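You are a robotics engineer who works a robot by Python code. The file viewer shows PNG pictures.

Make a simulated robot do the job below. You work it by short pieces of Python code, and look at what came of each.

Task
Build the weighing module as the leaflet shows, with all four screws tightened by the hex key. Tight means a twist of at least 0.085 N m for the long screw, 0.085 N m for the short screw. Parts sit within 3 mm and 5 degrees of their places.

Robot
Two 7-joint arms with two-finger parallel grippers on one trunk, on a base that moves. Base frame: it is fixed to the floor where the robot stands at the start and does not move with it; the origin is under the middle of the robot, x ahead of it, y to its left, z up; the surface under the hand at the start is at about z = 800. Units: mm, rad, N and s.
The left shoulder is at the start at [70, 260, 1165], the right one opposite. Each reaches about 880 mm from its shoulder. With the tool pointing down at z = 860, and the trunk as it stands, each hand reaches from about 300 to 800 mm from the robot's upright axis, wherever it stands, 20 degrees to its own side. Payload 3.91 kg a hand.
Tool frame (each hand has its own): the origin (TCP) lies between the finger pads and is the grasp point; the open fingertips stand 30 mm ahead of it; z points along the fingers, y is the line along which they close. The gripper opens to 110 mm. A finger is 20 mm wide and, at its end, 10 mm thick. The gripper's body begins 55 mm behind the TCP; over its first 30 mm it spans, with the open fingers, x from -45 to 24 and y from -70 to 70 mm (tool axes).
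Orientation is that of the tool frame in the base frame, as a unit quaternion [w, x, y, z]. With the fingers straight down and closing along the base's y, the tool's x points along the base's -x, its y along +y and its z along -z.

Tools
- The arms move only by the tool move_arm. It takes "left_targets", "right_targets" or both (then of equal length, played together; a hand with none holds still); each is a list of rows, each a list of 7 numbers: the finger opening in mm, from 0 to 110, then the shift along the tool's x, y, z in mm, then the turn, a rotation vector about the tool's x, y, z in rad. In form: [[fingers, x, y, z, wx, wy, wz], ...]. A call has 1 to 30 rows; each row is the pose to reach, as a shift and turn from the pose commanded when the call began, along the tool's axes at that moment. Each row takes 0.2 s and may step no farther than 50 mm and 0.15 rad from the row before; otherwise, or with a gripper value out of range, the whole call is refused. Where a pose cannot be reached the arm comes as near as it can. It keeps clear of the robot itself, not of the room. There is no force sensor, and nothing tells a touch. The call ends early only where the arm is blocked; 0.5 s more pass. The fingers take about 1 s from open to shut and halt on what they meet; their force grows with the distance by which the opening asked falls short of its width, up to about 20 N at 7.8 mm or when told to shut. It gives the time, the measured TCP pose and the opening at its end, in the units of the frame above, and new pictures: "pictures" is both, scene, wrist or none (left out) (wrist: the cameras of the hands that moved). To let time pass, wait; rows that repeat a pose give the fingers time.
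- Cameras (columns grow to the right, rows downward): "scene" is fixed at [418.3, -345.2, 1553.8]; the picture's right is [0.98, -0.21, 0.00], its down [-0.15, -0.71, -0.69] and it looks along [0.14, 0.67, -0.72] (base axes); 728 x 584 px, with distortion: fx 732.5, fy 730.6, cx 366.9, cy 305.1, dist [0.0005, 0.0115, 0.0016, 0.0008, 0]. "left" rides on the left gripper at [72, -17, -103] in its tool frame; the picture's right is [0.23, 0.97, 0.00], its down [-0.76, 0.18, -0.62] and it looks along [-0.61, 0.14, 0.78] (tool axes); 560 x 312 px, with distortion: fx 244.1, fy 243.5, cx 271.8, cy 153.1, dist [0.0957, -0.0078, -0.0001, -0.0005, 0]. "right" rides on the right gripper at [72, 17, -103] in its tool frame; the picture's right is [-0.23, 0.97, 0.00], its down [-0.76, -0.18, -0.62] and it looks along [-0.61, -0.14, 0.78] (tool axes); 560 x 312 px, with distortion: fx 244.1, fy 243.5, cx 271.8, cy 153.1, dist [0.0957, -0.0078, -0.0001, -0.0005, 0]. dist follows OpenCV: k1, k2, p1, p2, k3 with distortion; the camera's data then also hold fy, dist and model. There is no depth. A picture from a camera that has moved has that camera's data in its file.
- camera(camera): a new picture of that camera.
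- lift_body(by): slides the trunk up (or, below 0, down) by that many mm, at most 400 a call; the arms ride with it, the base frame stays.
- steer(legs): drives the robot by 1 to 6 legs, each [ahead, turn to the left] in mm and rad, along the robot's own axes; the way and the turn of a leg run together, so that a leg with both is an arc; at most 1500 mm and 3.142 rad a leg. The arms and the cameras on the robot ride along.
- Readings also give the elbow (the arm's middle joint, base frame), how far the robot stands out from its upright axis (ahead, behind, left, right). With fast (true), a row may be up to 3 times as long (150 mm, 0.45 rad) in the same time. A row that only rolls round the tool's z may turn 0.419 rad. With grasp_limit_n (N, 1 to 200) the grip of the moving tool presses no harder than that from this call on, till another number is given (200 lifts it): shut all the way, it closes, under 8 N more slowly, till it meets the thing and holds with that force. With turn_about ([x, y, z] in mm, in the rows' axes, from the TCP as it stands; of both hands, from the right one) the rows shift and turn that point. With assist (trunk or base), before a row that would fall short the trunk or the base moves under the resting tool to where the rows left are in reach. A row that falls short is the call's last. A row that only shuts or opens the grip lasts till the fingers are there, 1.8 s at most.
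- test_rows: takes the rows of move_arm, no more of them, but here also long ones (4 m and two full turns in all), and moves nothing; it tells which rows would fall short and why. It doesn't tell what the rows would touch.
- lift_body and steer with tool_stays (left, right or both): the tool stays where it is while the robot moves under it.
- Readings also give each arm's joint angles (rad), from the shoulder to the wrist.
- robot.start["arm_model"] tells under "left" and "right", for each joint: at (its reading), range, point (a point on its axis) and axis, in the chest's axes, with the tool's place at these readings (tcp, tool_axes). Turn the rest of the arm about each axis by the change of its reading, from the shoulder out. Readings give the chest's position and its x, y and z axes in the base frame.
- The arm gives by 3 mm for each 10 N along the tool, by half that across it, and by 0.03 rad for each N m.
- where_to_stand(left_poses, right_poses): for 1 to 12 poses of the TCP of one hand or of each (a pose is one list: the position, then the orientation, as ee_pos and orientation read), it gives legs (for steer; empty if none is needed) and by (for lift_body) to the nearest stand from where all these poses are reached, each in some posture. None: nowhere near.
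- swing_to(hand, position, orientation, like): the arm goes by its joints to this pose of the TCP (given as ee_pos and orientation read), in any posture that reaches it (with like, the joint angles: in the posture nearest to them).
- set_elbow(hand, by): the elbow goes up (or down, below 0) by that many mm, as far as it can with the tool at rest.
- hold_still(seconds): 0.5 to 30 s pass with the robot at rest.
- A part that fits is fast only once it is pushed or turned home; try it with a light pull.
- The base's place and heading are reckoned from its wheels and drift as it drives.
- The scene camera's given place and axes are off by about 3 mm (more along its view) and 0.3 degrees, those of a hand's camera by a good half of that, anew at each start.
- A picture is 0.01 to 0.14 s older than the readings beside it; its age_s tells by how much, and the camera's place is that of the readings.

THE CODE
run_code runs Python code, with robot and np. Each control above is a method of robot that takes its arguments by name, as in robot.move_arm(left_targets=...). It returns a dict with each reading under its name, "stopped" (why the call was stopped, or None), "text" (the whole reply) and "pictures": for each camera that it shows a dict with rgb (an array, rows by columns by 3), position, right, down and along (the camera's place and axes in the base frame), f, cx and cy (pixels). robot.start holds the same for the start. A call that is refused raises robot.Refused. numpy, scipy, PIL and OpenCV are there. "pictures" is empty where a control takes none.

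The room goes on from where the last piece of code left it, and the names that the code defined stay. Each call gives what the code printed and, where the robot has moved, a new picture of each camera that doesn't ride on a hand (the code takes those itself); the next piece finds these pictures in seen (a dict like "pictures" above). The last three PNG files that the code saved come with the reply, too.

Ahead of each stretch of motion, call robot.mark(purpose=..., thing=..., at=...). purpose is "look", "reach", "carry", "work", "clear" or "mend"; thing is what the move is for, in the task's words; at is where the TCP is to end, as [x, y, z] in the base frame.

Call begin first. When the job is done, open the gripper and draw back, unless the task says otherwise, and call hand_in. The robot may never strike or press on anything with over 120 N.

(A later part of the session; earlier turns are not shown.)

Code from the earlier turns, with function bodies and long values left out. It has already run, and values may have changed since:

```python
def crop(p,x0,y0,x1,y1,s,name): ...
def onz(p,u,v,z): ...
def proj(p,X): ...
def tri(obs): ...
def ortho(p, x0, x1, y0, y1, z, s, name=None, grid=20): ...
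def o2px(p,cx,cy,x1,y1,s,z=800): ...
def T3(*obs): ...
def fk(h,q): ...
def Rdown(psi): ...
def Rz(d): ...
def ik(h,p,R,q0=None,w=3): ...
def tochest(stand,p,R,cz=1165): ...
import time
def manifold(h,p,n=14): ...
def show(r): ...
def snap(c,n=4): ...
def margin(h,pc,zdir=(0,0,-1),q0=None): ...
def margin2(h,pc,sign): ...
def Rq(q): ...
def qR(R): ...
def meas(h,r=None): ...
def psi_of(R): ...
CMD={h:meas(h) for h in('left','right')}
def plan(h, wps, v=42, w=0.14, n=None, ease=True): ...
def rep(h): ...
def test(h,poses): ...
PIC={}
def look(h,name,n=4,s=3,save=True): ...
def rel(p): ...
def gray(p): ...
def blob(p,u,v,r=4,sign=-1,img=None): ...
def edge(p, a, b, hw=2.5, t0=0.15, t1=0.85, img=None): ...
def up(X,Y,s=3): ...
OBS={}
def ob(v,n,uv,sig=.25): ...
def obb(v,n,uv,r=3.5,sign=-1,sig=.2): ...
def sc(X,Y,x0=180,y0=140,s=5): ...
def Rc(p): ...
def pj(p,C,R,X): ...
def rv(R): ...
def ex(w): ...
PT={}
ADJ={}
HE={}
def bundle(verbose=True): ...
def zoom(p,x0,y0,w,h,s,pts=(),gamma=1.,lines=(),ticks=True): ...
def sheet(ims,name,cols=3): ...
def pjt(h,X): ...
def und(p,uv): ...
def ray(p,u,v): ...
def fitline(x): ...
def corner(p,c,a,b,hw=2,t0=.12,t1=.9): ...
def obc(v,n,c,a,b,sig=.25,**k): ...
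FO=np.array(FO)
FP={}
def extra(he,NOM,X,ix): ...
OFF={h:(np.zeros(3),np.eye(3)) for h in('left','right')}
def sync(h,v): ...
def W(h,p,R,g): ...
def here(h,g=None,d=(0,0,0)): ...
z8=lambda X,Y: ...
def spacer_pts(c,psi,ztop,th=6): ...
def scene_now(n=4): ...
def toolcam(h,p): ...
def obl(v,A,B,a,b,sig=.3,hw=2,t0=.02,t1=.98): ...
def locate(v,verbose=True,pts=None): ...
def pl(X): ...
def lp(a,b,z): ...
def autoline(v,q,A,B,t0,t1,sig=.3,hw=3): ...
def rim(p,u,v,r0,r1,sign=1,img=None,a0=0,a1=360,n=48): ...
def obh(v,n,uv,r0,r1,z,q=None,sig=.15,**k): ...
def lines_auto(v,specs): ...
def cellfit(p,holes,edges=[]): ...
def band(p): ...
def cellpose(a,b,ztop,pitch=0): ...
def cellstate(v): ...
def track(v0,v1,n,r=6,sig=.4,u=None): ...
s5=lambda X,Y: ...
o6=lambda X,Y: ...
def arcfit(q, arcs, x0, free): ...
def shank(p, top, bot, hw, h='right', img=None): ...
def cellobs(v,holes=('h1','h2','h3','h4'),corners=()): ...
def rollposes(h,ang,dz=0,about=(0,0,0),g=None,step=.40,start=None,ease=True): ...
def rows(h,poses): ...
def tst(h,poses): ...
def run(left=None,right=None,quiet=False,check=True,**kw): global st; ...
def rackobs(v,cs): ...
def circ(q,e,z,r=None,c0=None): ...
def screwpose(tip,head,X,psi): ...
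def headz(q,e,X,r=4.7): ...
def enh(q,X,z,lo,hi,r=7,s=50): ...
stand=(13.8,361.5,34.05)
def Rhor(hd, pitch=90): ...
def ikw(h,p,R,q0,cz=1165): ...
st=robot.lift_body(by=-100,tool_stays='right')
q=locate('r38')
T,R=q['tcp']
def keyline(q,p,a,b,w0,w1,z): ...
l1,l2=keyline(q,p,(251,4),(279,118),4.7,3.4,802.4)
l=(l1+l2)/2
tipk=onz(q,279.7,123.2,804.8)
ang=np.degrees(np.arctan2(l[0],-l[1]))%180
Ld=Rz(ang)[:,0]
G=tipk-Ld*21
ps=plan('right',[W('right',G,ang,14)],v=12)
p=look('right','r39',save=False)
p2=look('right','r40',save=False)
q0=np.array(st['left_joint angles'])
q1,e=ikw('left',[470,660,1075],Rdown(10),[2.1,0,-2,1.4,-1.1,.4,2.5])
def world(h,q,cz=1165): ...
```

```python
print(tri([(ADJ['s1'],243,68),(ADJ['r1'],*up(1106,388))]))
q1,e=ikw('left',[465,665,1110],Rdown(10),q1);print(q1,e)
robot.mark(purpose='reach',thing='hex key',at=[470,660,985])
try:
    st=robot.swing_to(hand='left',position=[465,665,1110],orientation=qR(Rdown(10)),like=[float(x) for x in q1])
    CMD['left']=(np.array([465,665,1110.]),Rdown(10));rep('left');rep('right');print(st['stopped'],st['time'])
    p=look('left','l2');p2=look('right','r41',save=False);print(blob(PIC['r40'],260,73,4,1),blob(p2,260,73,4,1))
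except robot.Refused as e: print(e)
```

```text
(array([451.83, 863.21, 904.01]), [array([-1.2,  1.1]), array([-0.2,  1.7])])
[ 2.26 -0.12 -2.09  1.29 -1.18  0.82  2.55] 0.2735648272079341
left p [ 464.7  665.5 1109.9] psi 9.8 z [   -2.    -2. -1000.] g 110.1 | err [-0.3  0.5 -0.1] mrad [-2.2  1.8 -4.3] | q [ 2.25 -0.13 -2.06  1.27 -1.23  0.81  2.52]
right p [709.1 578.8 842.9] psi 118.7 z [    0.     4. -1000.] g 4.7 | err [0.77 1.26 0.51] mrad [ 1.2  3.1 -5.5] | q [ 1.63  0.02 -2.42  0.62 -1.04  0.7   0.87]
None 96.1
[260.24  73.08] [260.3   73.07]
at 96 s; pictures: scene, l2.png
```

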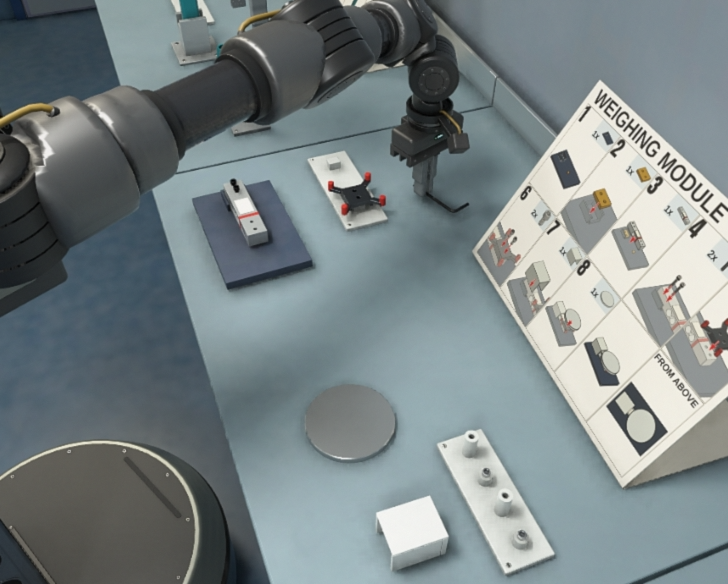

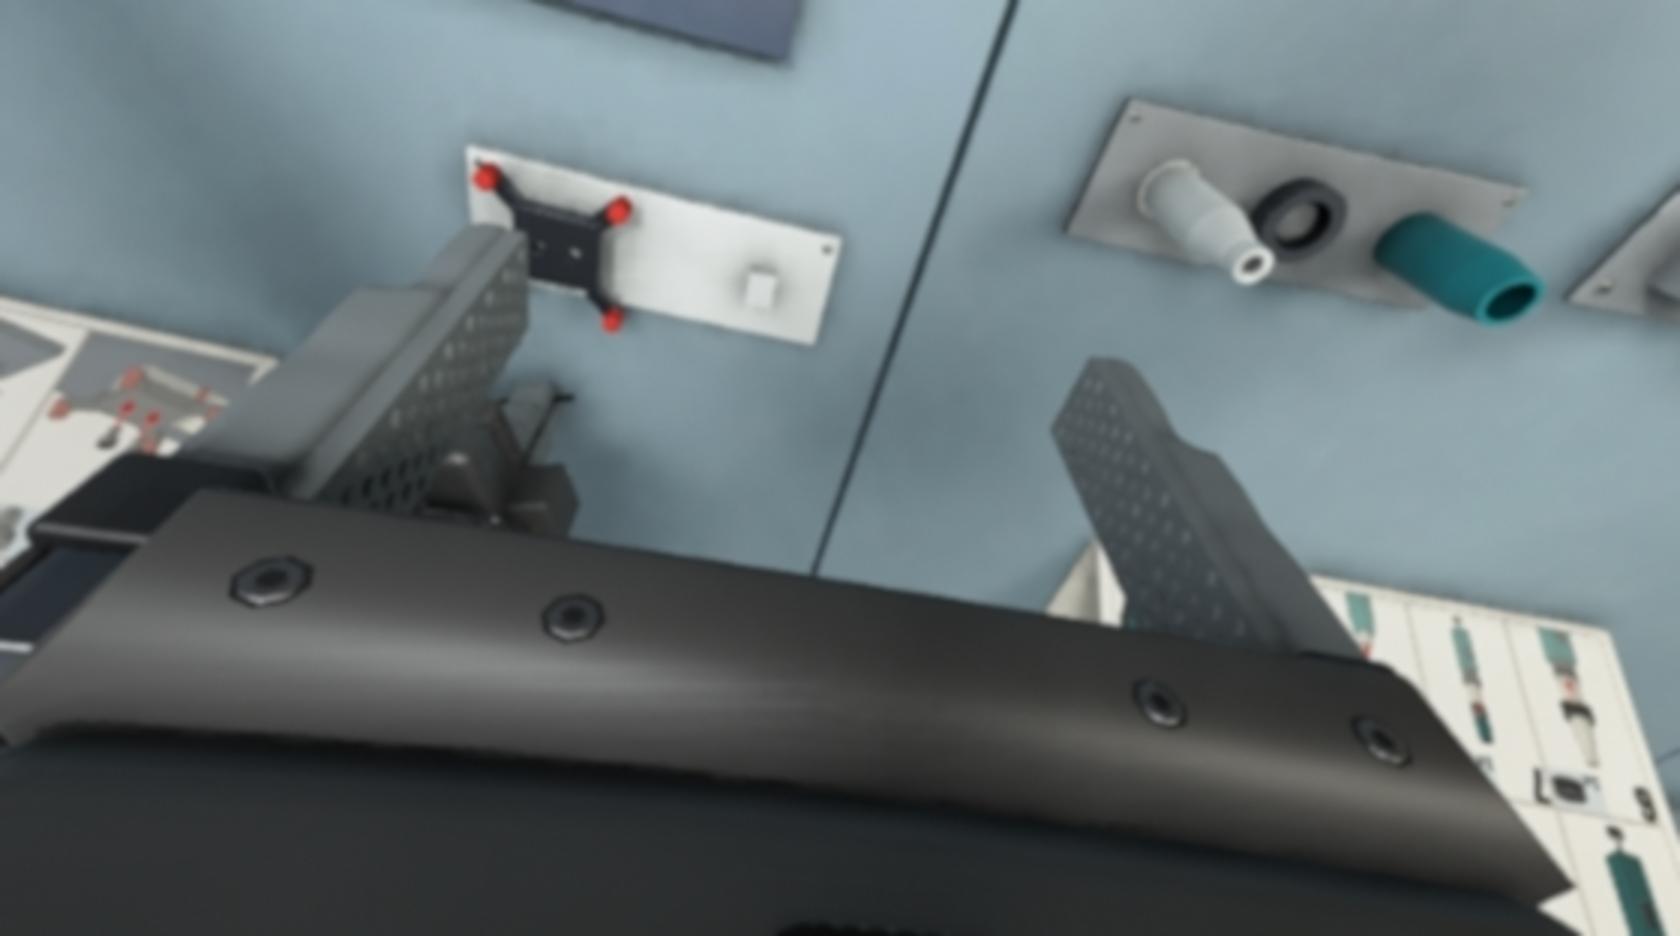

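```python
H=np.array([470,660,940.]);RH=Rhor(100);TH=H-RH[:,2]*29
q0=np.array(st['right_joint angles'])
qa,e=ikw('right',[690,570,905],Rdown(125),q0)
for guess in([1.3,.7,-1.8,1.9,-.1,0,-1.7],[1.6,.7,-2.0,1.9,-.3,.1,-1.3]):
    q1,e=ik('right',*tochest(stand,TH,RH),q0=np.array(guess),w=0);print(q1,e)
q1,e=ik('right',*tochest(stand,TH,RH),q0=np.array([1.3,.7,-1.8,1.9,-.1,0,-1.7]),w=0)
wps=[]
for t in np.linspace(0,1,9):
    a,b,pts=world('right',qa+(q1-qa)*t);wps.append((a,b));print(a,'z',b[:,2],'bend',a+b@[70,0,29],'cam',a+b@[72,17,-103],'elbow',pts[3],'wrist',pts[5])
```

```text
[ 0.99  0.71 -1.55  1.91  0.2   0.01 -2.1 ] 2.6295630895657395e-13
[ 1.08  0.71 -1.7   1.91  0.31  0.   -2.06] 4.882344005912002e-13
[689.84 569.88 904.95] z [ 0.  0. -1.] bend [730.01 512.56 875.91] cam [ 717.16  501.04 1007.89] elbow [ 539.51  378.98 1217.4 ] wrist [ 689.78  569.62 1094.95]
[655.22 589.89 846.66] z [-0.09  0.13 -0.99] bend [714.06 561.81 808.06] cam [720.4  529.22 936.95] elbow [ 555.17  357.4  1183.17] wrist [ 673.29  565.83 1034.27]
[611.96 611.04 806.85] z [-0.19  0.27 -0.94] bend [674.82 618.25 765.17] cam [701.36 565.84 884.61] elbow [ 566.66  333.06 1149.35] wrist [649.03 559.15 985.83]
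[566.51 631.31 788.03] z [-0.29  0.43 -0.86] bend [622.44 670.56 755.29] cam [666.64 600.55 859.51] elbow [ 574.    306.12 1116.76] wrist [620.76 549.46 950.69]
[525.29 648.27 790.18] z [-0.35  0.59 -0.73] bend [569.29 708.77 778.1 ] cam [626.03 623.5  863.12] elbow [ 577.3   276.82 1086.17] wrist [591.9  536.48 928.62]
[493.56 659.17 810.9 ] z [-0.38  0.73 -0.57] bend [525.11 726.42 825.86] cam [587.86 627.91 889.71] elbow [ 576.77  245.5  1058.35] wrist [565.07 519.83 918.45]
[474.47 661.34 846.09] z [-0.35  0.85 -0.38] bend [494.44 721.83 887.12] cam [556.21 611.78 929.42] elbow [ 572.74  212.54 1033.97] wrist [541.92 499.08 918.34]
[468.8  652.54 890.77] z [-0.29  0.94 -0.19] bend [477.   697.8  950.99] cam [530.9  578.   972.44] elbow [ 565.61  178.41 1013.64] wrist [523.02 473.93 926.22]
[475.04 631.44 940.  ] z [-0.17  0.98 -0.  ] bend [ 470.  660. 1010.] cam [ 509.66  532.96 1012.  ] elbow [555.88 143.63 997.85] wrist [508.07 444.33 940.07]
at 96 s; pictures: none, as the robot has not moved
```

```python
OFF['right']=(np.array([1.5,.8,0.3]),ex([0,.003,0]))
A=np.array([695,574,900.]);zs=[900,922,935,942,945,945,944,942,940]
W_=[]
for i,(a,b) in enumerate(wps):
    t=i/8;pp=A+(TH-A)*t;pp[2]=zs[i];W_.append(W('right',pp,b,0))
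KEYPATH=W_
pr=plan('right',W_,v=35,w=.135);print(len(pr))
pl_=plan('left',[W('left',(470,660,1058),10,34)],n=len(pr))
robot.mark(purpose='carry',thing='hex key',at=[475,631,940])
run(left=pl_,right=pr)
p=look('right','r42');p2=look('left','l3')
```

```text
28
left p [ 469.9  659.7 1056.8] psi 9.8 z [   -2.    -0. -1000.] g 33.6 | err [-0.1 -0.3 -1.2] mrad [-0.2  2.  -4.3] | q [ 2.14 -0.12 -2.03  1.32 -1.2   0.68  2.58]
right p [476.7 632.  941.2] psi -40.2 z [-168.  986.   -1.] g 4.7 | err [3.16 1.36 1.5 ] mrad [-0.9  1.9 -5.3] | q [ 1.31  0.65 -2.08  1.9   0.6  -0.04 -1.97]
at 103 s; pictures: scene, r42.png, l3.png
```

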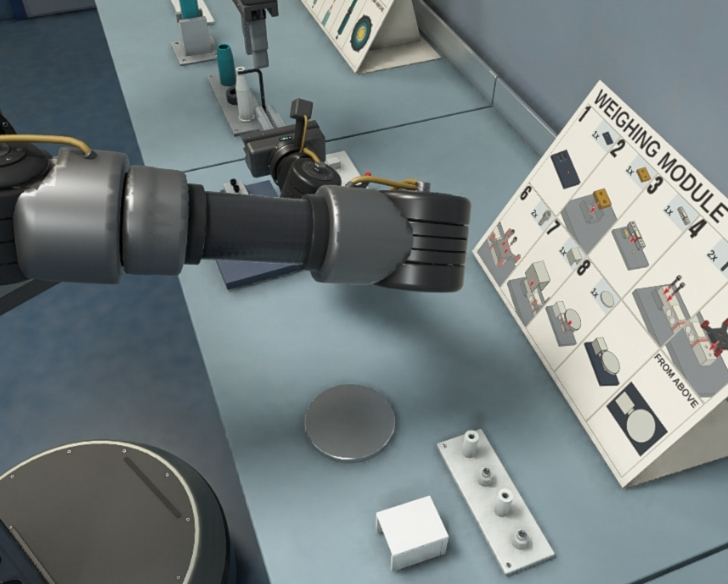

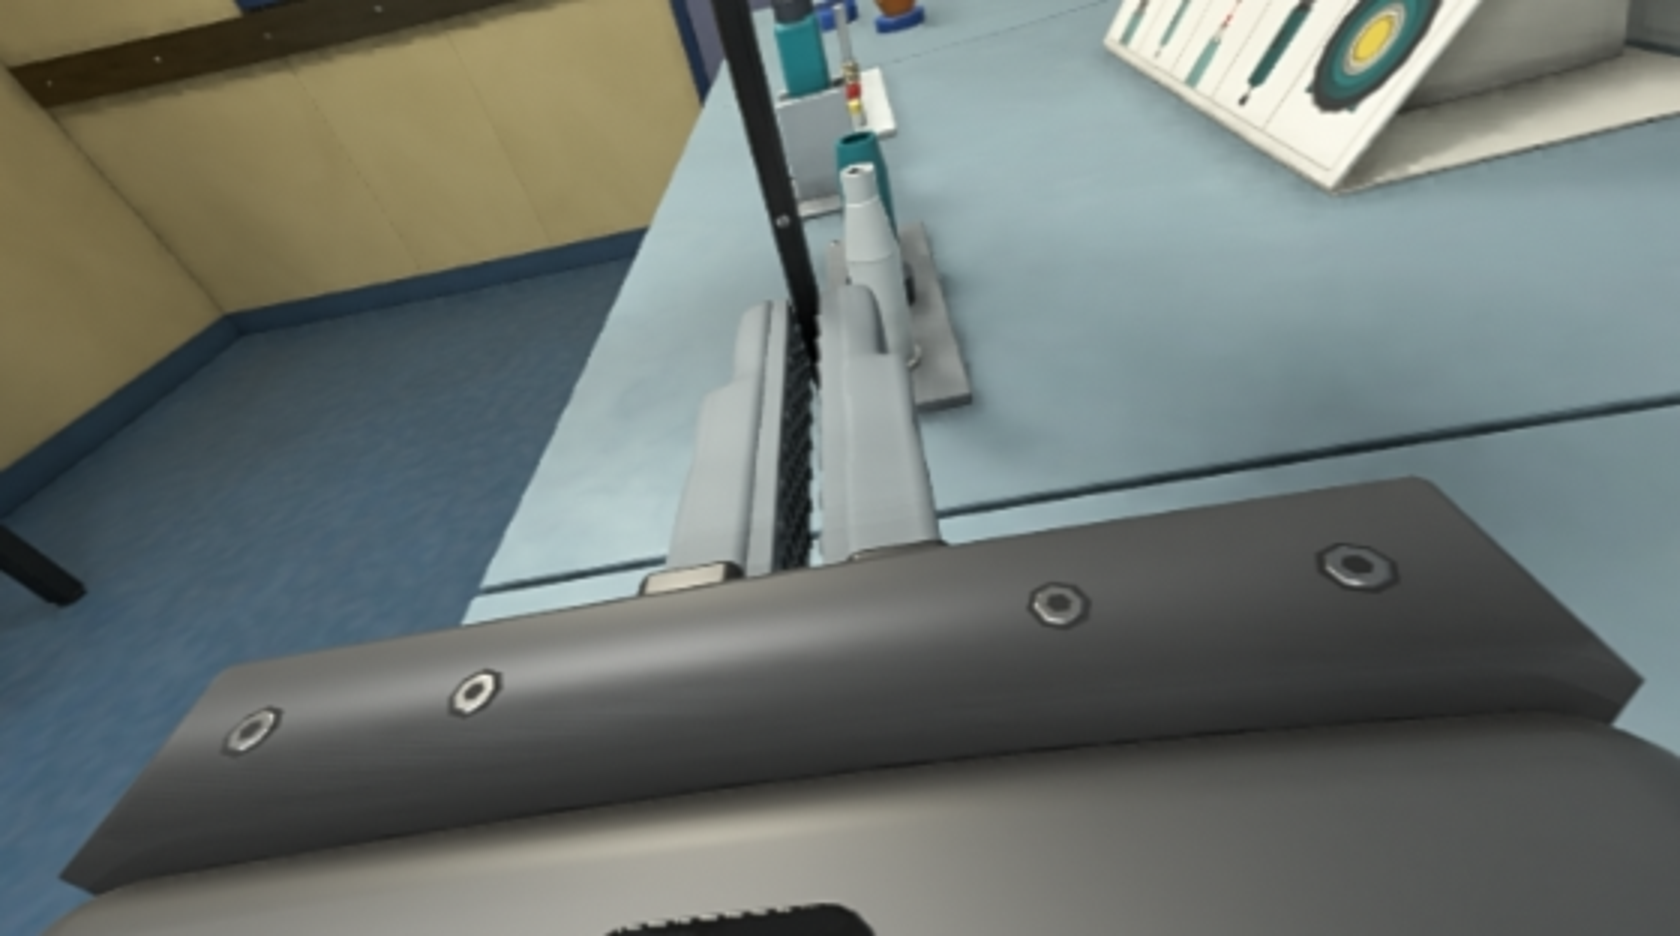

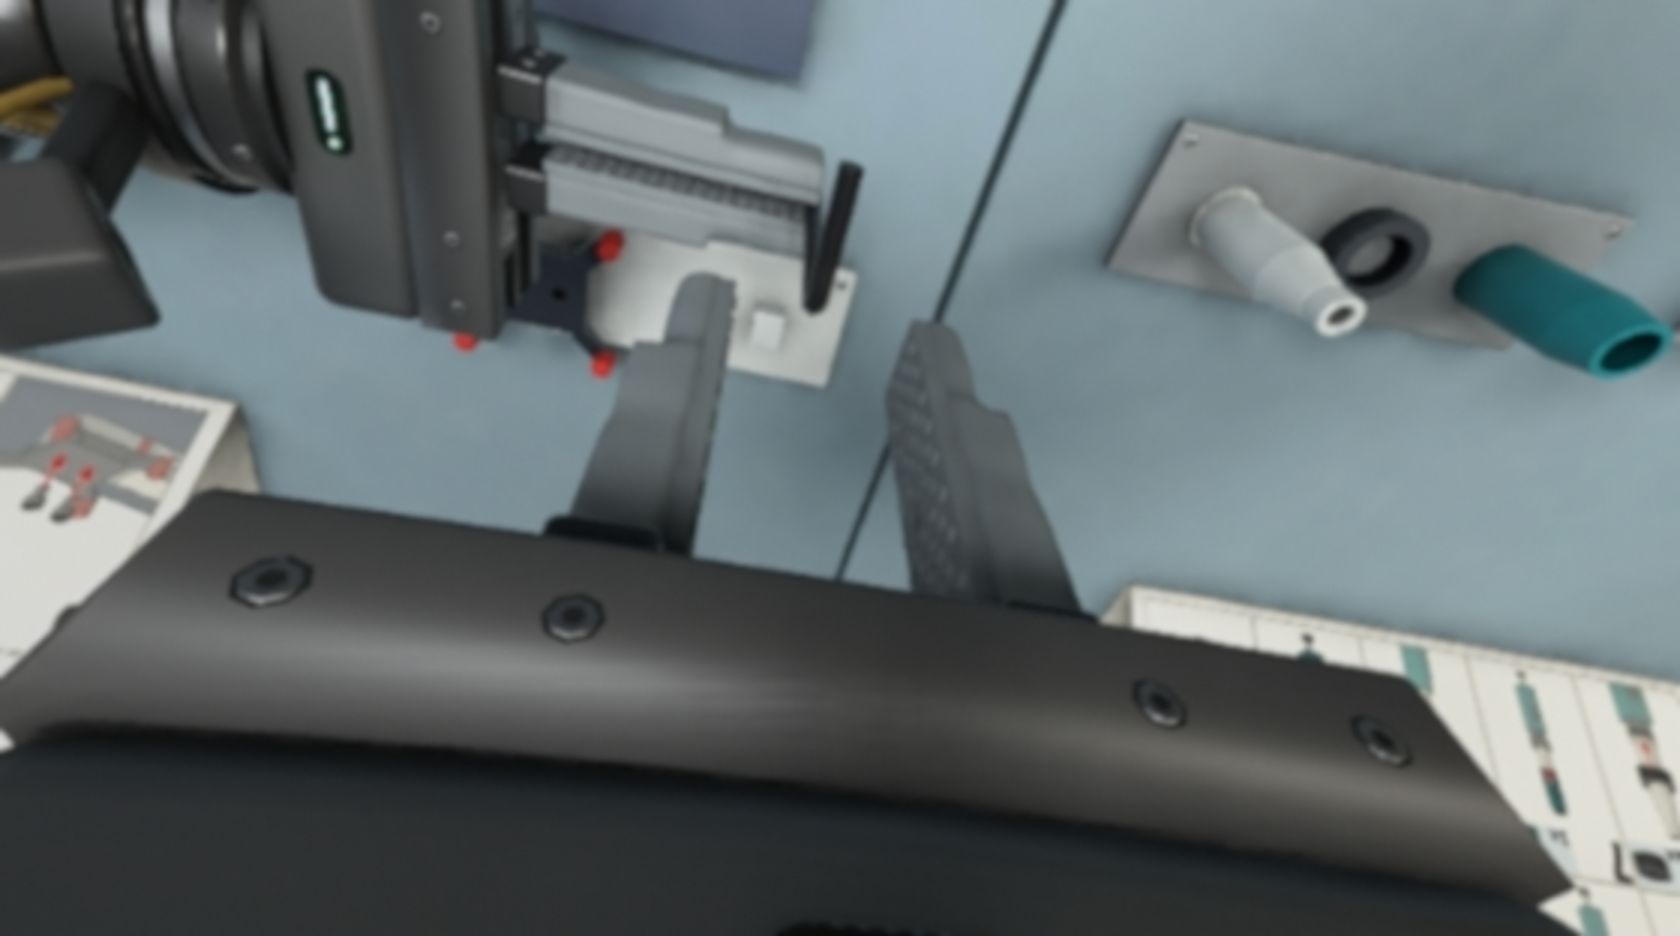

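```python
print(HE['left'][0],FP['a'])
fa=FP['a'];ims=[]
for v in('l2','l3'):
    for sgn in(-1,1):
        g=PIC[v]['g'];q=pjt('left',[[s*(10+fa[0]),sgn*(g/2+fa[1]),30+fa[2]] for s in(1,-1)]);c=q.mean(0).astype(int);print(v,q.ravel())
        ims.append(zoom(PIC[v],c[0]-25,c[1]-25,50,50,12,q,gamma=.8))
sheet(ims,'a.png',2)
Tr,Rr_=meas('right');Tl,Rl=meas('left')
K=np.array([Tr+Rr_@x for x in([-21,0.2,29],[10,.2,29],[70,.2,29],[70,-34,29])]);print(K,(K-Tl)@Rl)
zoom(PIC['l3'],245,40,60,75,14,pts=pjt('left',(K-Tl)@Rl),gamma=.6).save('b.png')
s=scene_now(6);zoom(s,230,40,60,90,11,pts=proj(s,np.vstack([K,Tl+Rl@[0,-17,30]])),gamma=.8).save('c.png')
```

```text
[  73.22  -16.74 -101.64] [-0.32  0.76 -0.11]
l2 [175.08  79.5  175.79 110.48]
l2 [363.13 120.18 349.52 144.89]
l3 [245.01  95.3  240.07 123.48]
l3 [303.27 107.86 294.   134.14]
[[ 472.04  660.6   920.17]
 [ 472.    660.63  951.17]
 [ 471.94  660.68 1011.17]
 [ 438.23  654.92 1011.14]] [[ -2.53   0.5  136.63]
 [ -2.44   0.54 105.63]
 [ -2.27   0.62  45.63]
 [ 31.93   0.65  45.73]]
at 103 s; pictures: a.png, b.png, c.png
```

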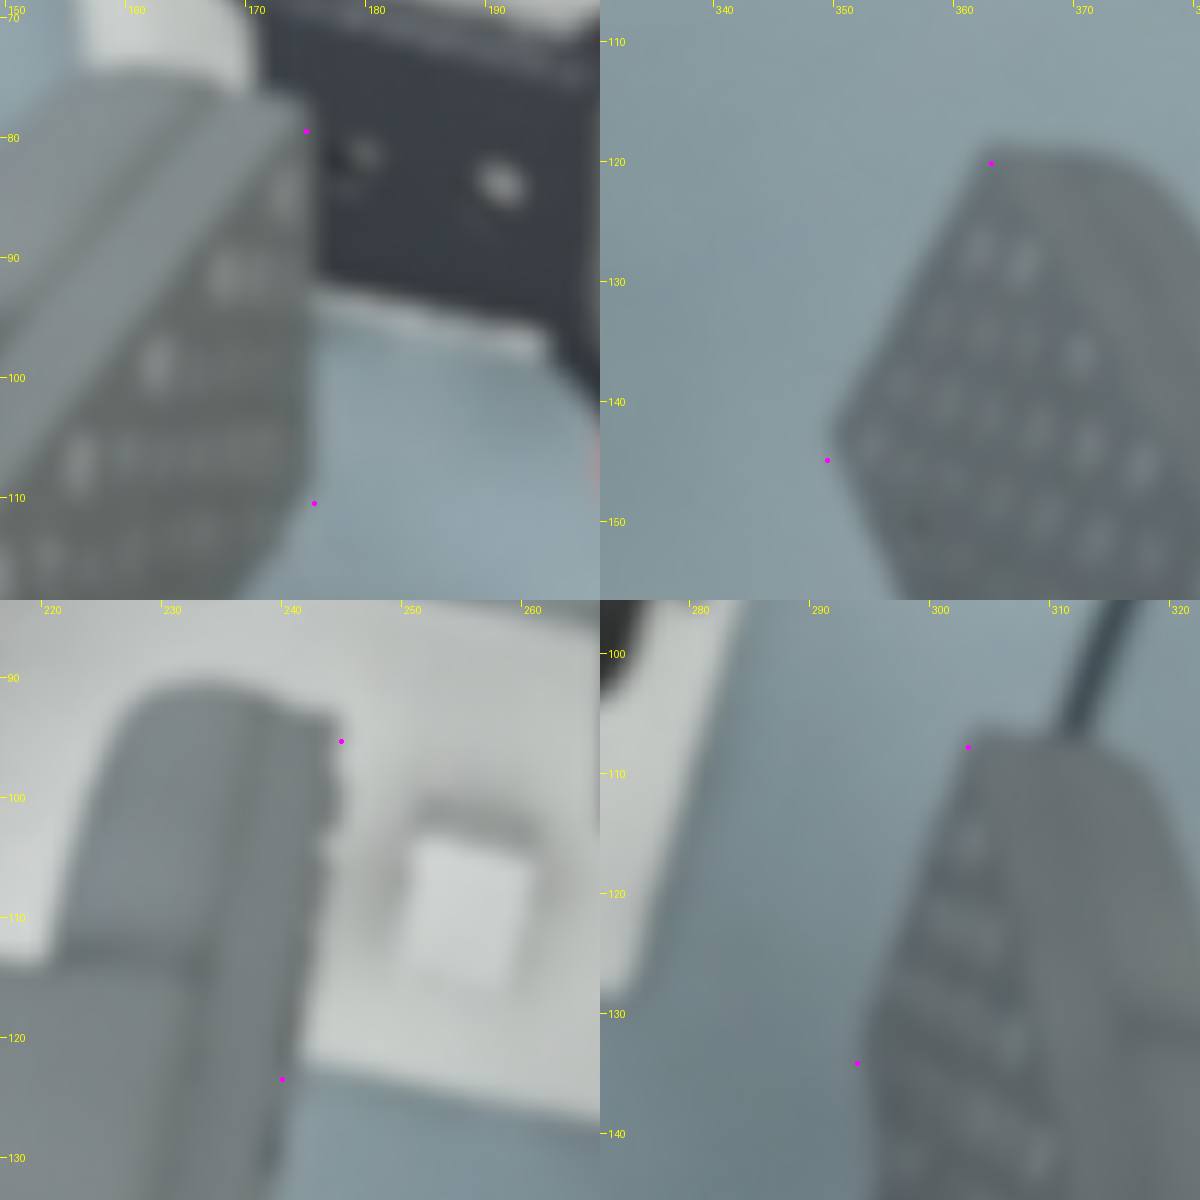

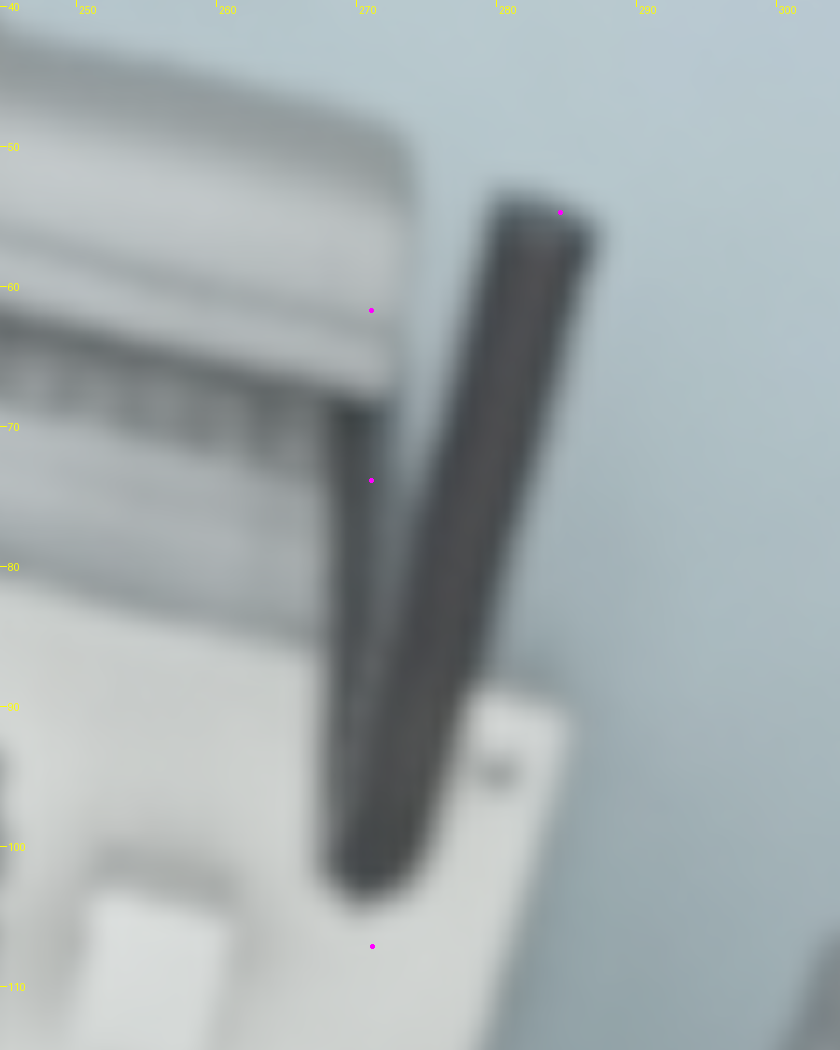

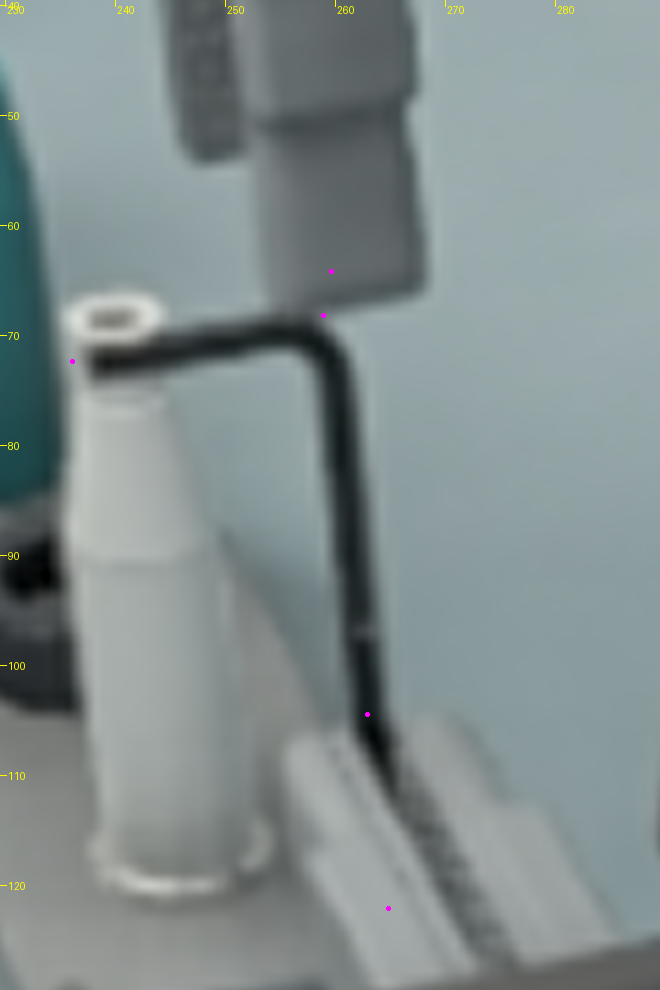

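```python
FOL=np.array([(110.1,-1,10,175.6,76.7),(110.1,-1,-10,175.9,108.6),(110.1,1,10,362.7,118.5),(110.1,1,-10,349.5,142.8),(33.7,-1,10,245.1,93),(33.7,1,10,303.5,105.9),(33.7,1,-10,294,131.8)])
def extra(he,NOM,X,ix):
    cams=[(NOM['right'][0]+he[6:9],NOM['right'][1]@ex(he[9:12]/300),FO),(NOM['left'][0]+he[:3],NOM['left'][1]@ex(he[3:6]/300),FOL)]
    def e(a): return np.concatenate([(pj(PIC['r1'],C,R,np.c_[F[:,2]*(1+a[0]/10),F[:,1]*(F[:,0]/2+a[1]),np.full(len(F),30+a[2])])-F[:,3:]).ravel()/.35 for C,R,F in cams])
    e0=e(np.zeros(3));J=np.array([e(a)-e0 for a in np.eye(3)]).T;W=np.diag(1/np.array([.4,.4,.3]))
    a=-np.linalg.solve(J.T@J+W@W,J.T@e0);FP['a']=a;FP['e']=(e0+J@a)*.35
    return [e0+J@a,W@a]
obc('l2','trA',up(843,238),up(660,193),up(815,340),sig=.4);obc('l2','trB',up(813,346),up(843,238),up(660,312),sig=.4);obc('l2','plB',up(786,61),up(600,15),up(800,5),sig=.5)
obc('l3','trB',up(826,388),up(856,275),up(740,369),sig=.4);obc('l3','plB',up(797,80),up(600,30),up(815,5),sig=.5)
for v in('r31','r32','r33','r34','r35','r36'): OBS.pop(v,None)
t=time.time();bundle(False);print(time.time()-t,HE['left'][0],FP)
for n in('pk1','pk2','plA','plB','sp1','sp2'): print(n,PT[n])
tq=toolcam('left',PIC['l3'])
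K=np.array([Tr+Rr_@x for x in([-21,0.2,29],[10,.2,29],[68.5,.2,29],[68.5,-32,29])]);Kt=(K-Tl)@Rl
print(Kt,onz(tq,270.4,68.3,Kt[1,2]),onz(tq,270.9,100.8,Kt[2,2]+1),onz(tq,283.4,54.8,Kt[3,2]))
```

```text
l2 trA [-0.42 -0.03]
l2 trB [ 0.11 -0.43]
l2 plB [-0.15  1.66]
l3 trB [-0.53 -0.47]
l3 plB [0.49 3.2 ]
cost 215.69463959421182 dof 369 he [-0.78  0.05 -0.13  0.68  1.1   0.06 -0.48  0.18  1.2  -0.35  0.34 -0.07] HE right [  71.9    16.83 -102.43] ep [ 2.44  2.26 -2.16]
7.339547395706177 [  72.41  -17.05 -102.75] {'a': array([-0.32,  0.77, -0.06]), 'e': array([-0.34,  0.1 ,  0.13,  0.01,  0.31, -0.19,  0.05, -0.11, -0.13,  0.07,  0.08, -0.04,  0.37, -0.5 , -0.45,  0.27, -0.08,  0.24, -0.19,  0.44,  0.15, -0.34,  0.17,
       -0.37, -0.23,  0.09,  0.02,  0.08, -0.12, -0.13,  0.08,  0.32])}
pk1 [409.82 612.51 816.97]
pk2 [413.3  594.67 816.91]
plA [340.56 628.24 816.8 ]
plB [468.24 653.14 816.83]
sp1 [597.09 580.86 828.88]
sp2 [600.01 563.21 828.85]
[[ -2.53   0.5  136.63]
 [ -2.44   0.54 105.63]
 [ -2.27   0.61  47.13]
 [ 29.93   0.65  47.22]] [  0.79  -0.69 105.63] [-0.35 -0.   48.13] [30.19  0.39 47.22]
at 103 s; pictures: none, as the robot has not moved
```

```python
d=Rl@np.array([-1.5,.3,63.5])
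ps=plan('left',[(CMD['left'][0]+d,CMD['left'][1],18)],v=18)
run(left=ps)
p=look('left','l4',save=False);p2=look('right','r43',save=False)
sheet([zoom(p,225,45,100,140,7,gamma=.6),zoom(p2,200,0,120,140,7,gamma=.7)],'a.png',2)
```

```text
left p [471.5 658.5 993.6] psi 9.9 z [   -4.     2. -1000.] g 18.0 | err [ 0.2  -2.04 -0.9 ] mrad [ 1.6  4.2 -2.3] | q [ 2.04 -0.12 -2.06  1.35 -1.14  0.57  2.63]
at 105 s; pictures: scene, a.png
```

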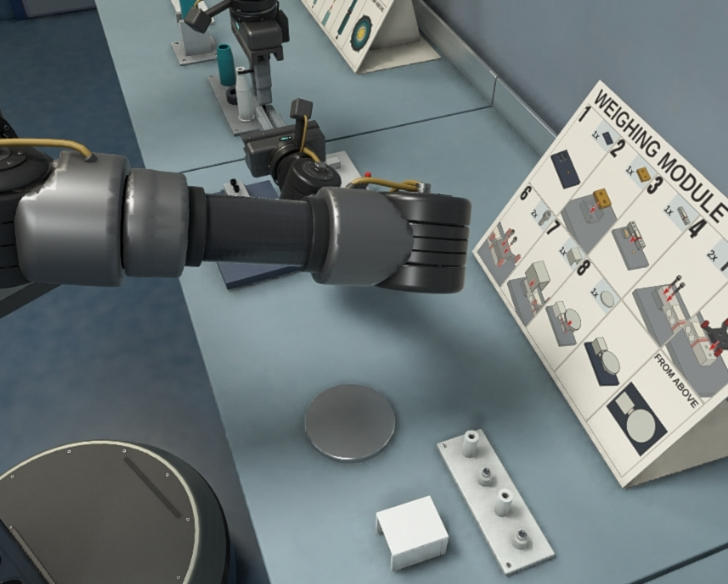

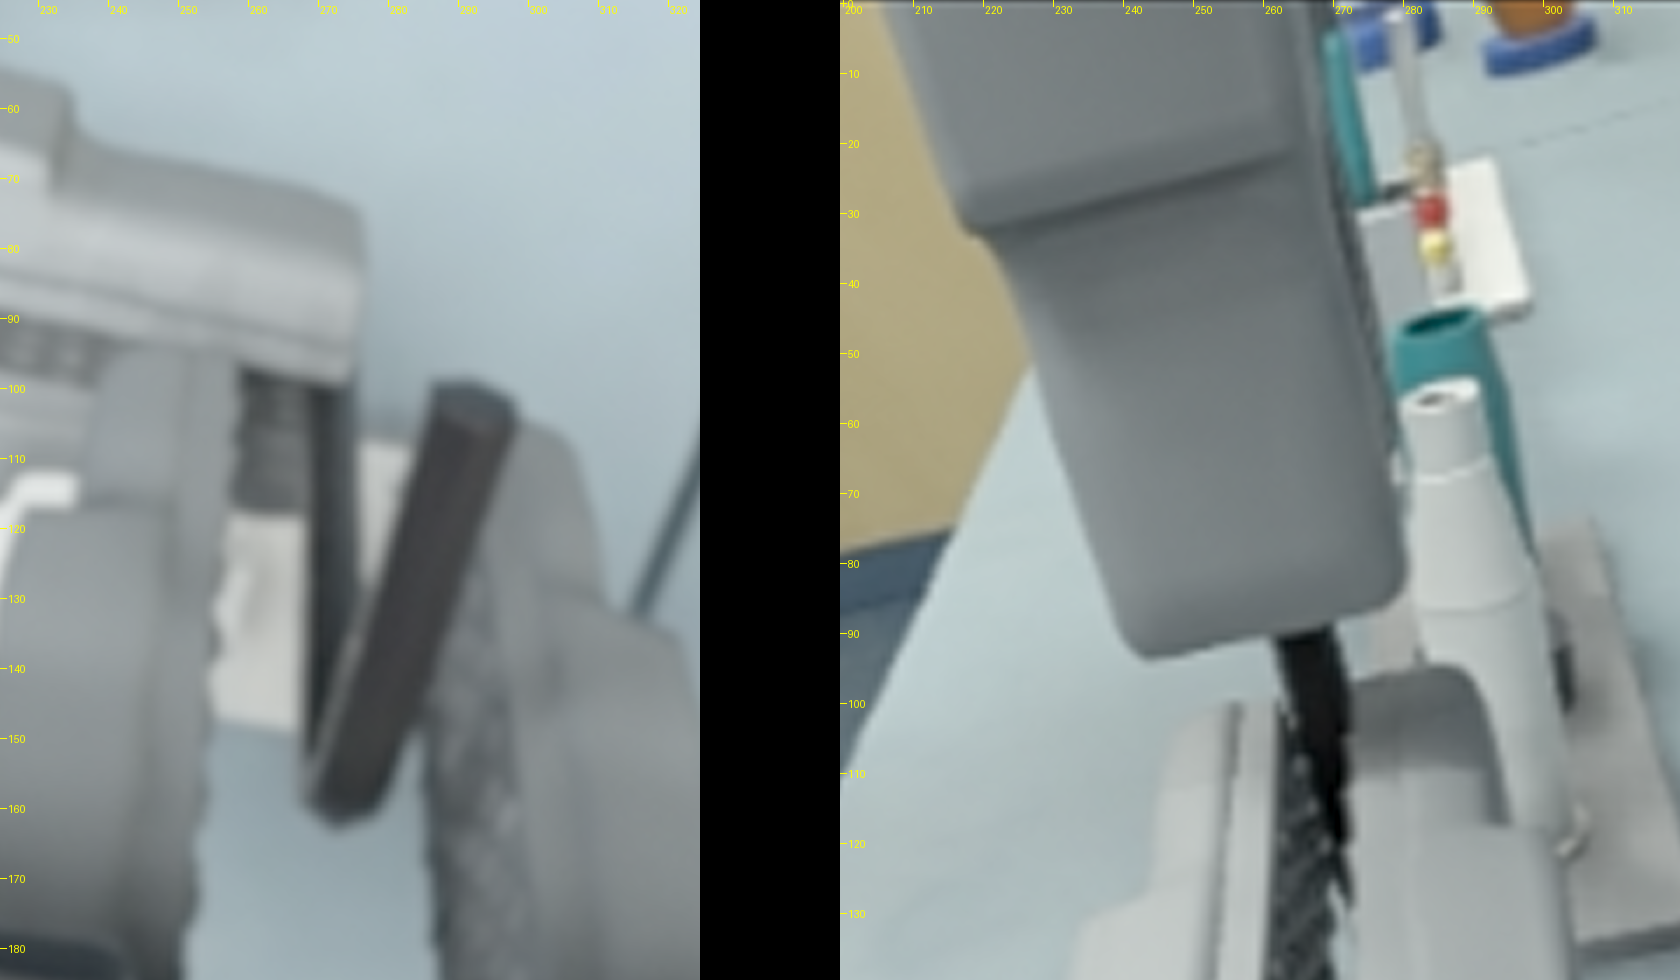

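```python
tq=toolcam('left',p);tr=toolcam('right',p2)
print('left view',onz(tq,272.5,101,42),onz(tq,273.3,157.5,-15.5),onz(tq,292,101.5,-16))
for u in((229,55),(238.5,80),(271.5,40),(278,72)): print(u,onz(tr,*u,13))
print('key',onz(tr,266.6,91,29),onz(tr,267.8,98,29))
```

```text
left view [ 2.7   0.34 42.  ] [  2.74   0.41 -15.5 ] [ 32.14   0.77 -16.  ]
(229, 55) [41.83 -9.9  13.  ]
(238.5, 80) [29.94 -9.36 13.  ]
(271.5, 40) [43.6  10.23 13.  ]
(278, 72) [29.45 10.09 13.  ]
key [14.48  0.57 29.  ] [10.16  0.22 29.  ]
at 105 s; pictures: none, as the robot has not moved
```

```python
run(left=[here('left',0,d=Rl@[0,.4,0])]+[here('left',0,d=Rl@[0,.4,0])])
print(st['left_gripper_width'],st['right_gripper_width'])
assert 3<st['left_gripper_width']<6
robot.mark(purpose='clear',thing='hex key',at=[476,632,941])
run(right=[here('right',36)])
print(st['left_gripper_width'])
p=look('left','l5',save=False);p2=look('right','r44',save=False)
sheet([zoom(p,225,45,100,140,7,gamma=.6),zoom(p2,200,10,120,150,7,gamma=.7)],'a.png',2)
```

```text
left p [471.8 658.6 993.3] psi 9.9 z [   -6.     3. -1000.] g 4.6 | err [ 0.57 -2.33 -1.2 ] mrad [ 3.5  6.3 -2.3] | q [ 2.04 -0.12 -2.06  1.35 -1.14  0.57  2.63]
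4.6 4.7
right p [476.2 632.1 941. ] psi -130.1 z [-170.  985.   -1.] g 35.9 | err [2.66 1.46 1.3 ] mrad [-1.1  3.9 -3.4] | q [ 1.32  0.66 -2.08  1.91  0.59 -0.04 -1.97]
4.6
at 106 s; pictures: scene, a.png
```

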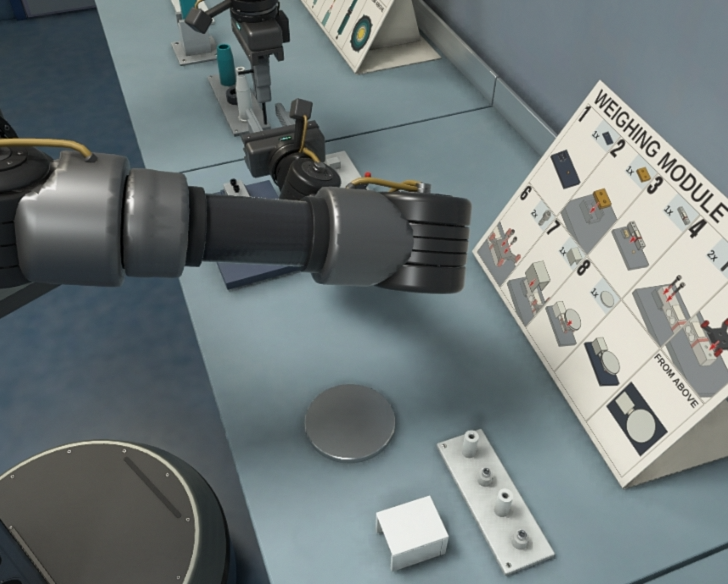

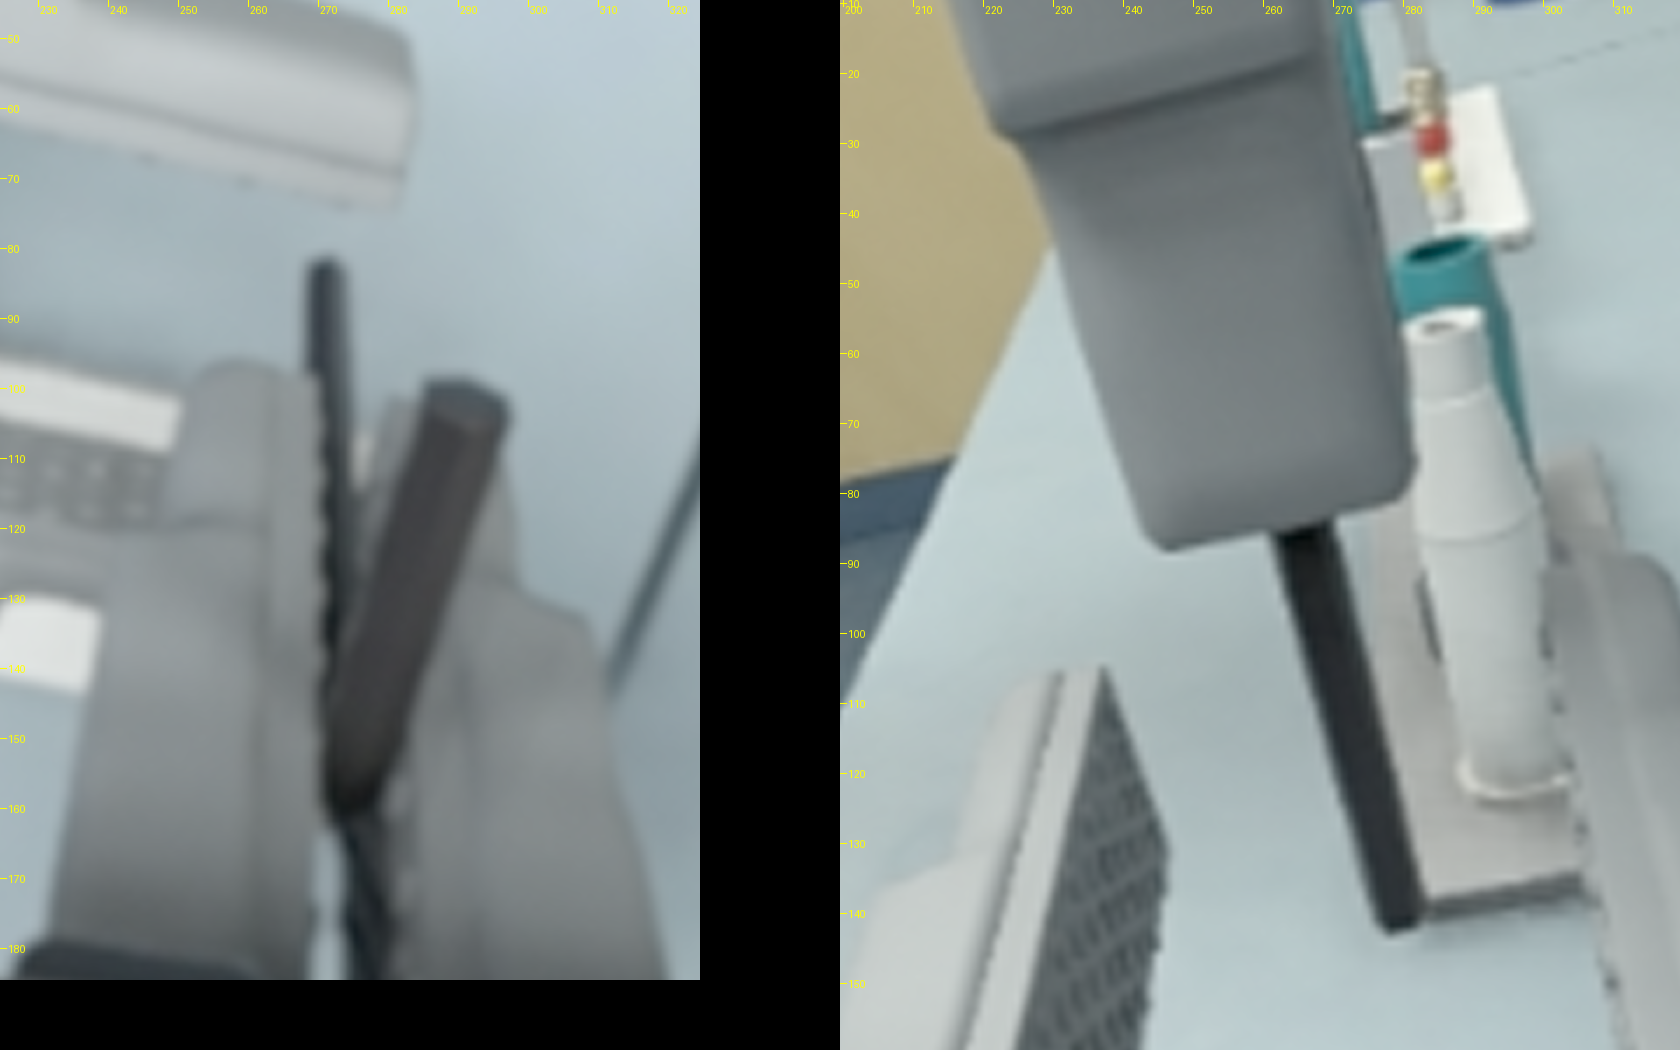

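```python
tq=toolcam('left',p);tr=toolcam('right',p2);Tr,Rr_=meas('right');Tl,Rl=meas('left')
l1,l2=keyline(tr,p2,(266,88),(279,138),4.2,3.2,28.6);l=(l1+l2)/2
for x in(18,0,-20): print('key y at',x,-(l[0]*x+l[2])/l[1],'w',(l1-l2)@[x,0,1])
e=edge(p2,(277.5,143),(282,142),2,0,1);print('tip',[onz(tr,*u,26.3) for u in e])
for a,b,z in(((226,35),(241,80),21),((271,27),(281,72),24)):
    e=edge(p2,a,b,2.5,0,1);X=np.array([onz(tr,*u,z) for u in e]);print(X[[0,len(X)//2,-1]])
print('left axis in right frame',Rr_.T@Rl[:,2],Rr_.T@(Tl-Tr),Rr_.T@(Tl+Rl@[0,0,73]-Tr))
e=edge(p2,(250,87.5),(259,85.8),2.5,0,1);print('finger tip',onz(tr,*e[4],19))
n,w,e1,e2=shank(p,(271,84),(271.2,95),2.8,'left');C=HE['left'][0]
for z in(45,60,72): print(z,'y at x=0: %.2f'%(C[1]-(n[0]*(0-C[0])+n[2]*(z-C[2]))/n[1]))
E=rim(p,271,84,1.5,5.5,1,a0=230,a1=310,n=10);print(E.mean(0))
for z in(70,72,74): print(z,circ(tq,E,z,2.6,(271,84))[0])
```

```text
key y at 18 0.8603169744623078 w -5.464649231491149
key y at 0 0.8280804512449381 w -5.345494497891435
key y at -20 0.7922620921145274 w -5.213100349447309
tip [array([-20.98,  -0.79,  26.3 ]), array([-21.12,  -0.14,  26.3 ]), array([-20.98,   0.52,  26.3 ]), array([-20.96,   1.18,  26.3 ]), array([-20.97,   1.83,  26.3 ])]
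[[ 48.26  -9.74  21.  ]
 [ 38.05 -10.08  21.  ]
 [ 26.96 -10.06  21.  ]]
[[46.21 11.55 24.  ]
 [36.3  11.88 24.  ]
 [25.1  11.21 24.  ]]
left axis in right frame [-1. -0.  0.] [52.32  0.19 26.6 ] [-20.67  -0.01  26.84]
finger tip [22.46 -4.06 19.  ]
45 y at x=0: 0.31
60 y at x=0: 0.20
72 y at x=0: 0.11
[270.86  81.63]
70 [ 1.48 -0.11 70.  ]
72 [ 0.69  0.08 72.  ]
74 [-0.1   0.26 74.  ]
at 106 s; pictures: none, as the robot has not moved
```

```python
a_=(PT['plC']+PT['plD']-PT['plA']-PT['plB']);a_[2]=0;a_/=np.linalg.norm(a_);b_=np.array([-a_[1],a_[0],0]);O_=(PT['pk1']+PT['pk2'])/2
for n,(a,b,z) in dict(h1=(-8.95,-.2,845),h2=(9.05,-.1,845),h3=(88.1,.38,844.6),h4=(106.1,.44,844.5)).items(): PT[n]=lp(a,b,z)
KT=np.array([.1,.15,73.3])
RO=Rhor(125,82);tipo=O_+Rz(-55)[:,0]*58;tipo[2]=897;TO=tipo-RO[:,2]*30;print(TO,TO-190*RO[:,2],TO+RO@[72,17,-103])
pr=plan('right',[here('right',40,d=-RH[:,2]*45),W('right',TO,RO,70)],v=28,w=.09);print(len(pr))
OFF['left']=(np.array([.3,-1.5,-1.]),ex([.002,.004,-.002]))
G=lp(-9,0,931)
robot.mark(purpose='clear',thing='hex key',at=[float(x) for x in TO])
run(right=pr)
robot.mark(purpose='reach',thing='long screw',at=[float(x) for x in G])
run(left=plan('left',[W('left',G+[4,3,18],-27,0),W('left',G+[0,0,9],-29,0),W('left',G,-29,0)],v=22,w=.12))
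p=look('left','l6');p2=look('right','r45')
sheet([zoom(p,235,45,75,70,12,gamma=.6),zoom(p2,235,65,75,70,12,gamma=.6)],'a.png',2)
```

```text
[461.87 531.74 901.18] [569.79 377.62 927.62] [528.55 466.15 986.81]
8
right p [462.8 532.7 902.5] psi -55.5 z [-564.  814. -139.] g 69.8 | err [2.43 1.76 1.62] mrad [-0.1  3.6 -4.8] | q [ 1.42  0.82 -2.18  1.85  0.33  0.53 -2.  ]
left p [409.7 613.5 932.8] psi -28.9 z [    4.    -7. -1000.] g 4.6 | err [ 0.13 -0.43  0.8 ] mrad [-5.3 -0.3  0.6] | q [ 2.01 -0.1  -2.09  1.72 -0.95  0.35  2.28]
at 111 s; pictures: scene, l6.png, r45.png, a.png
```

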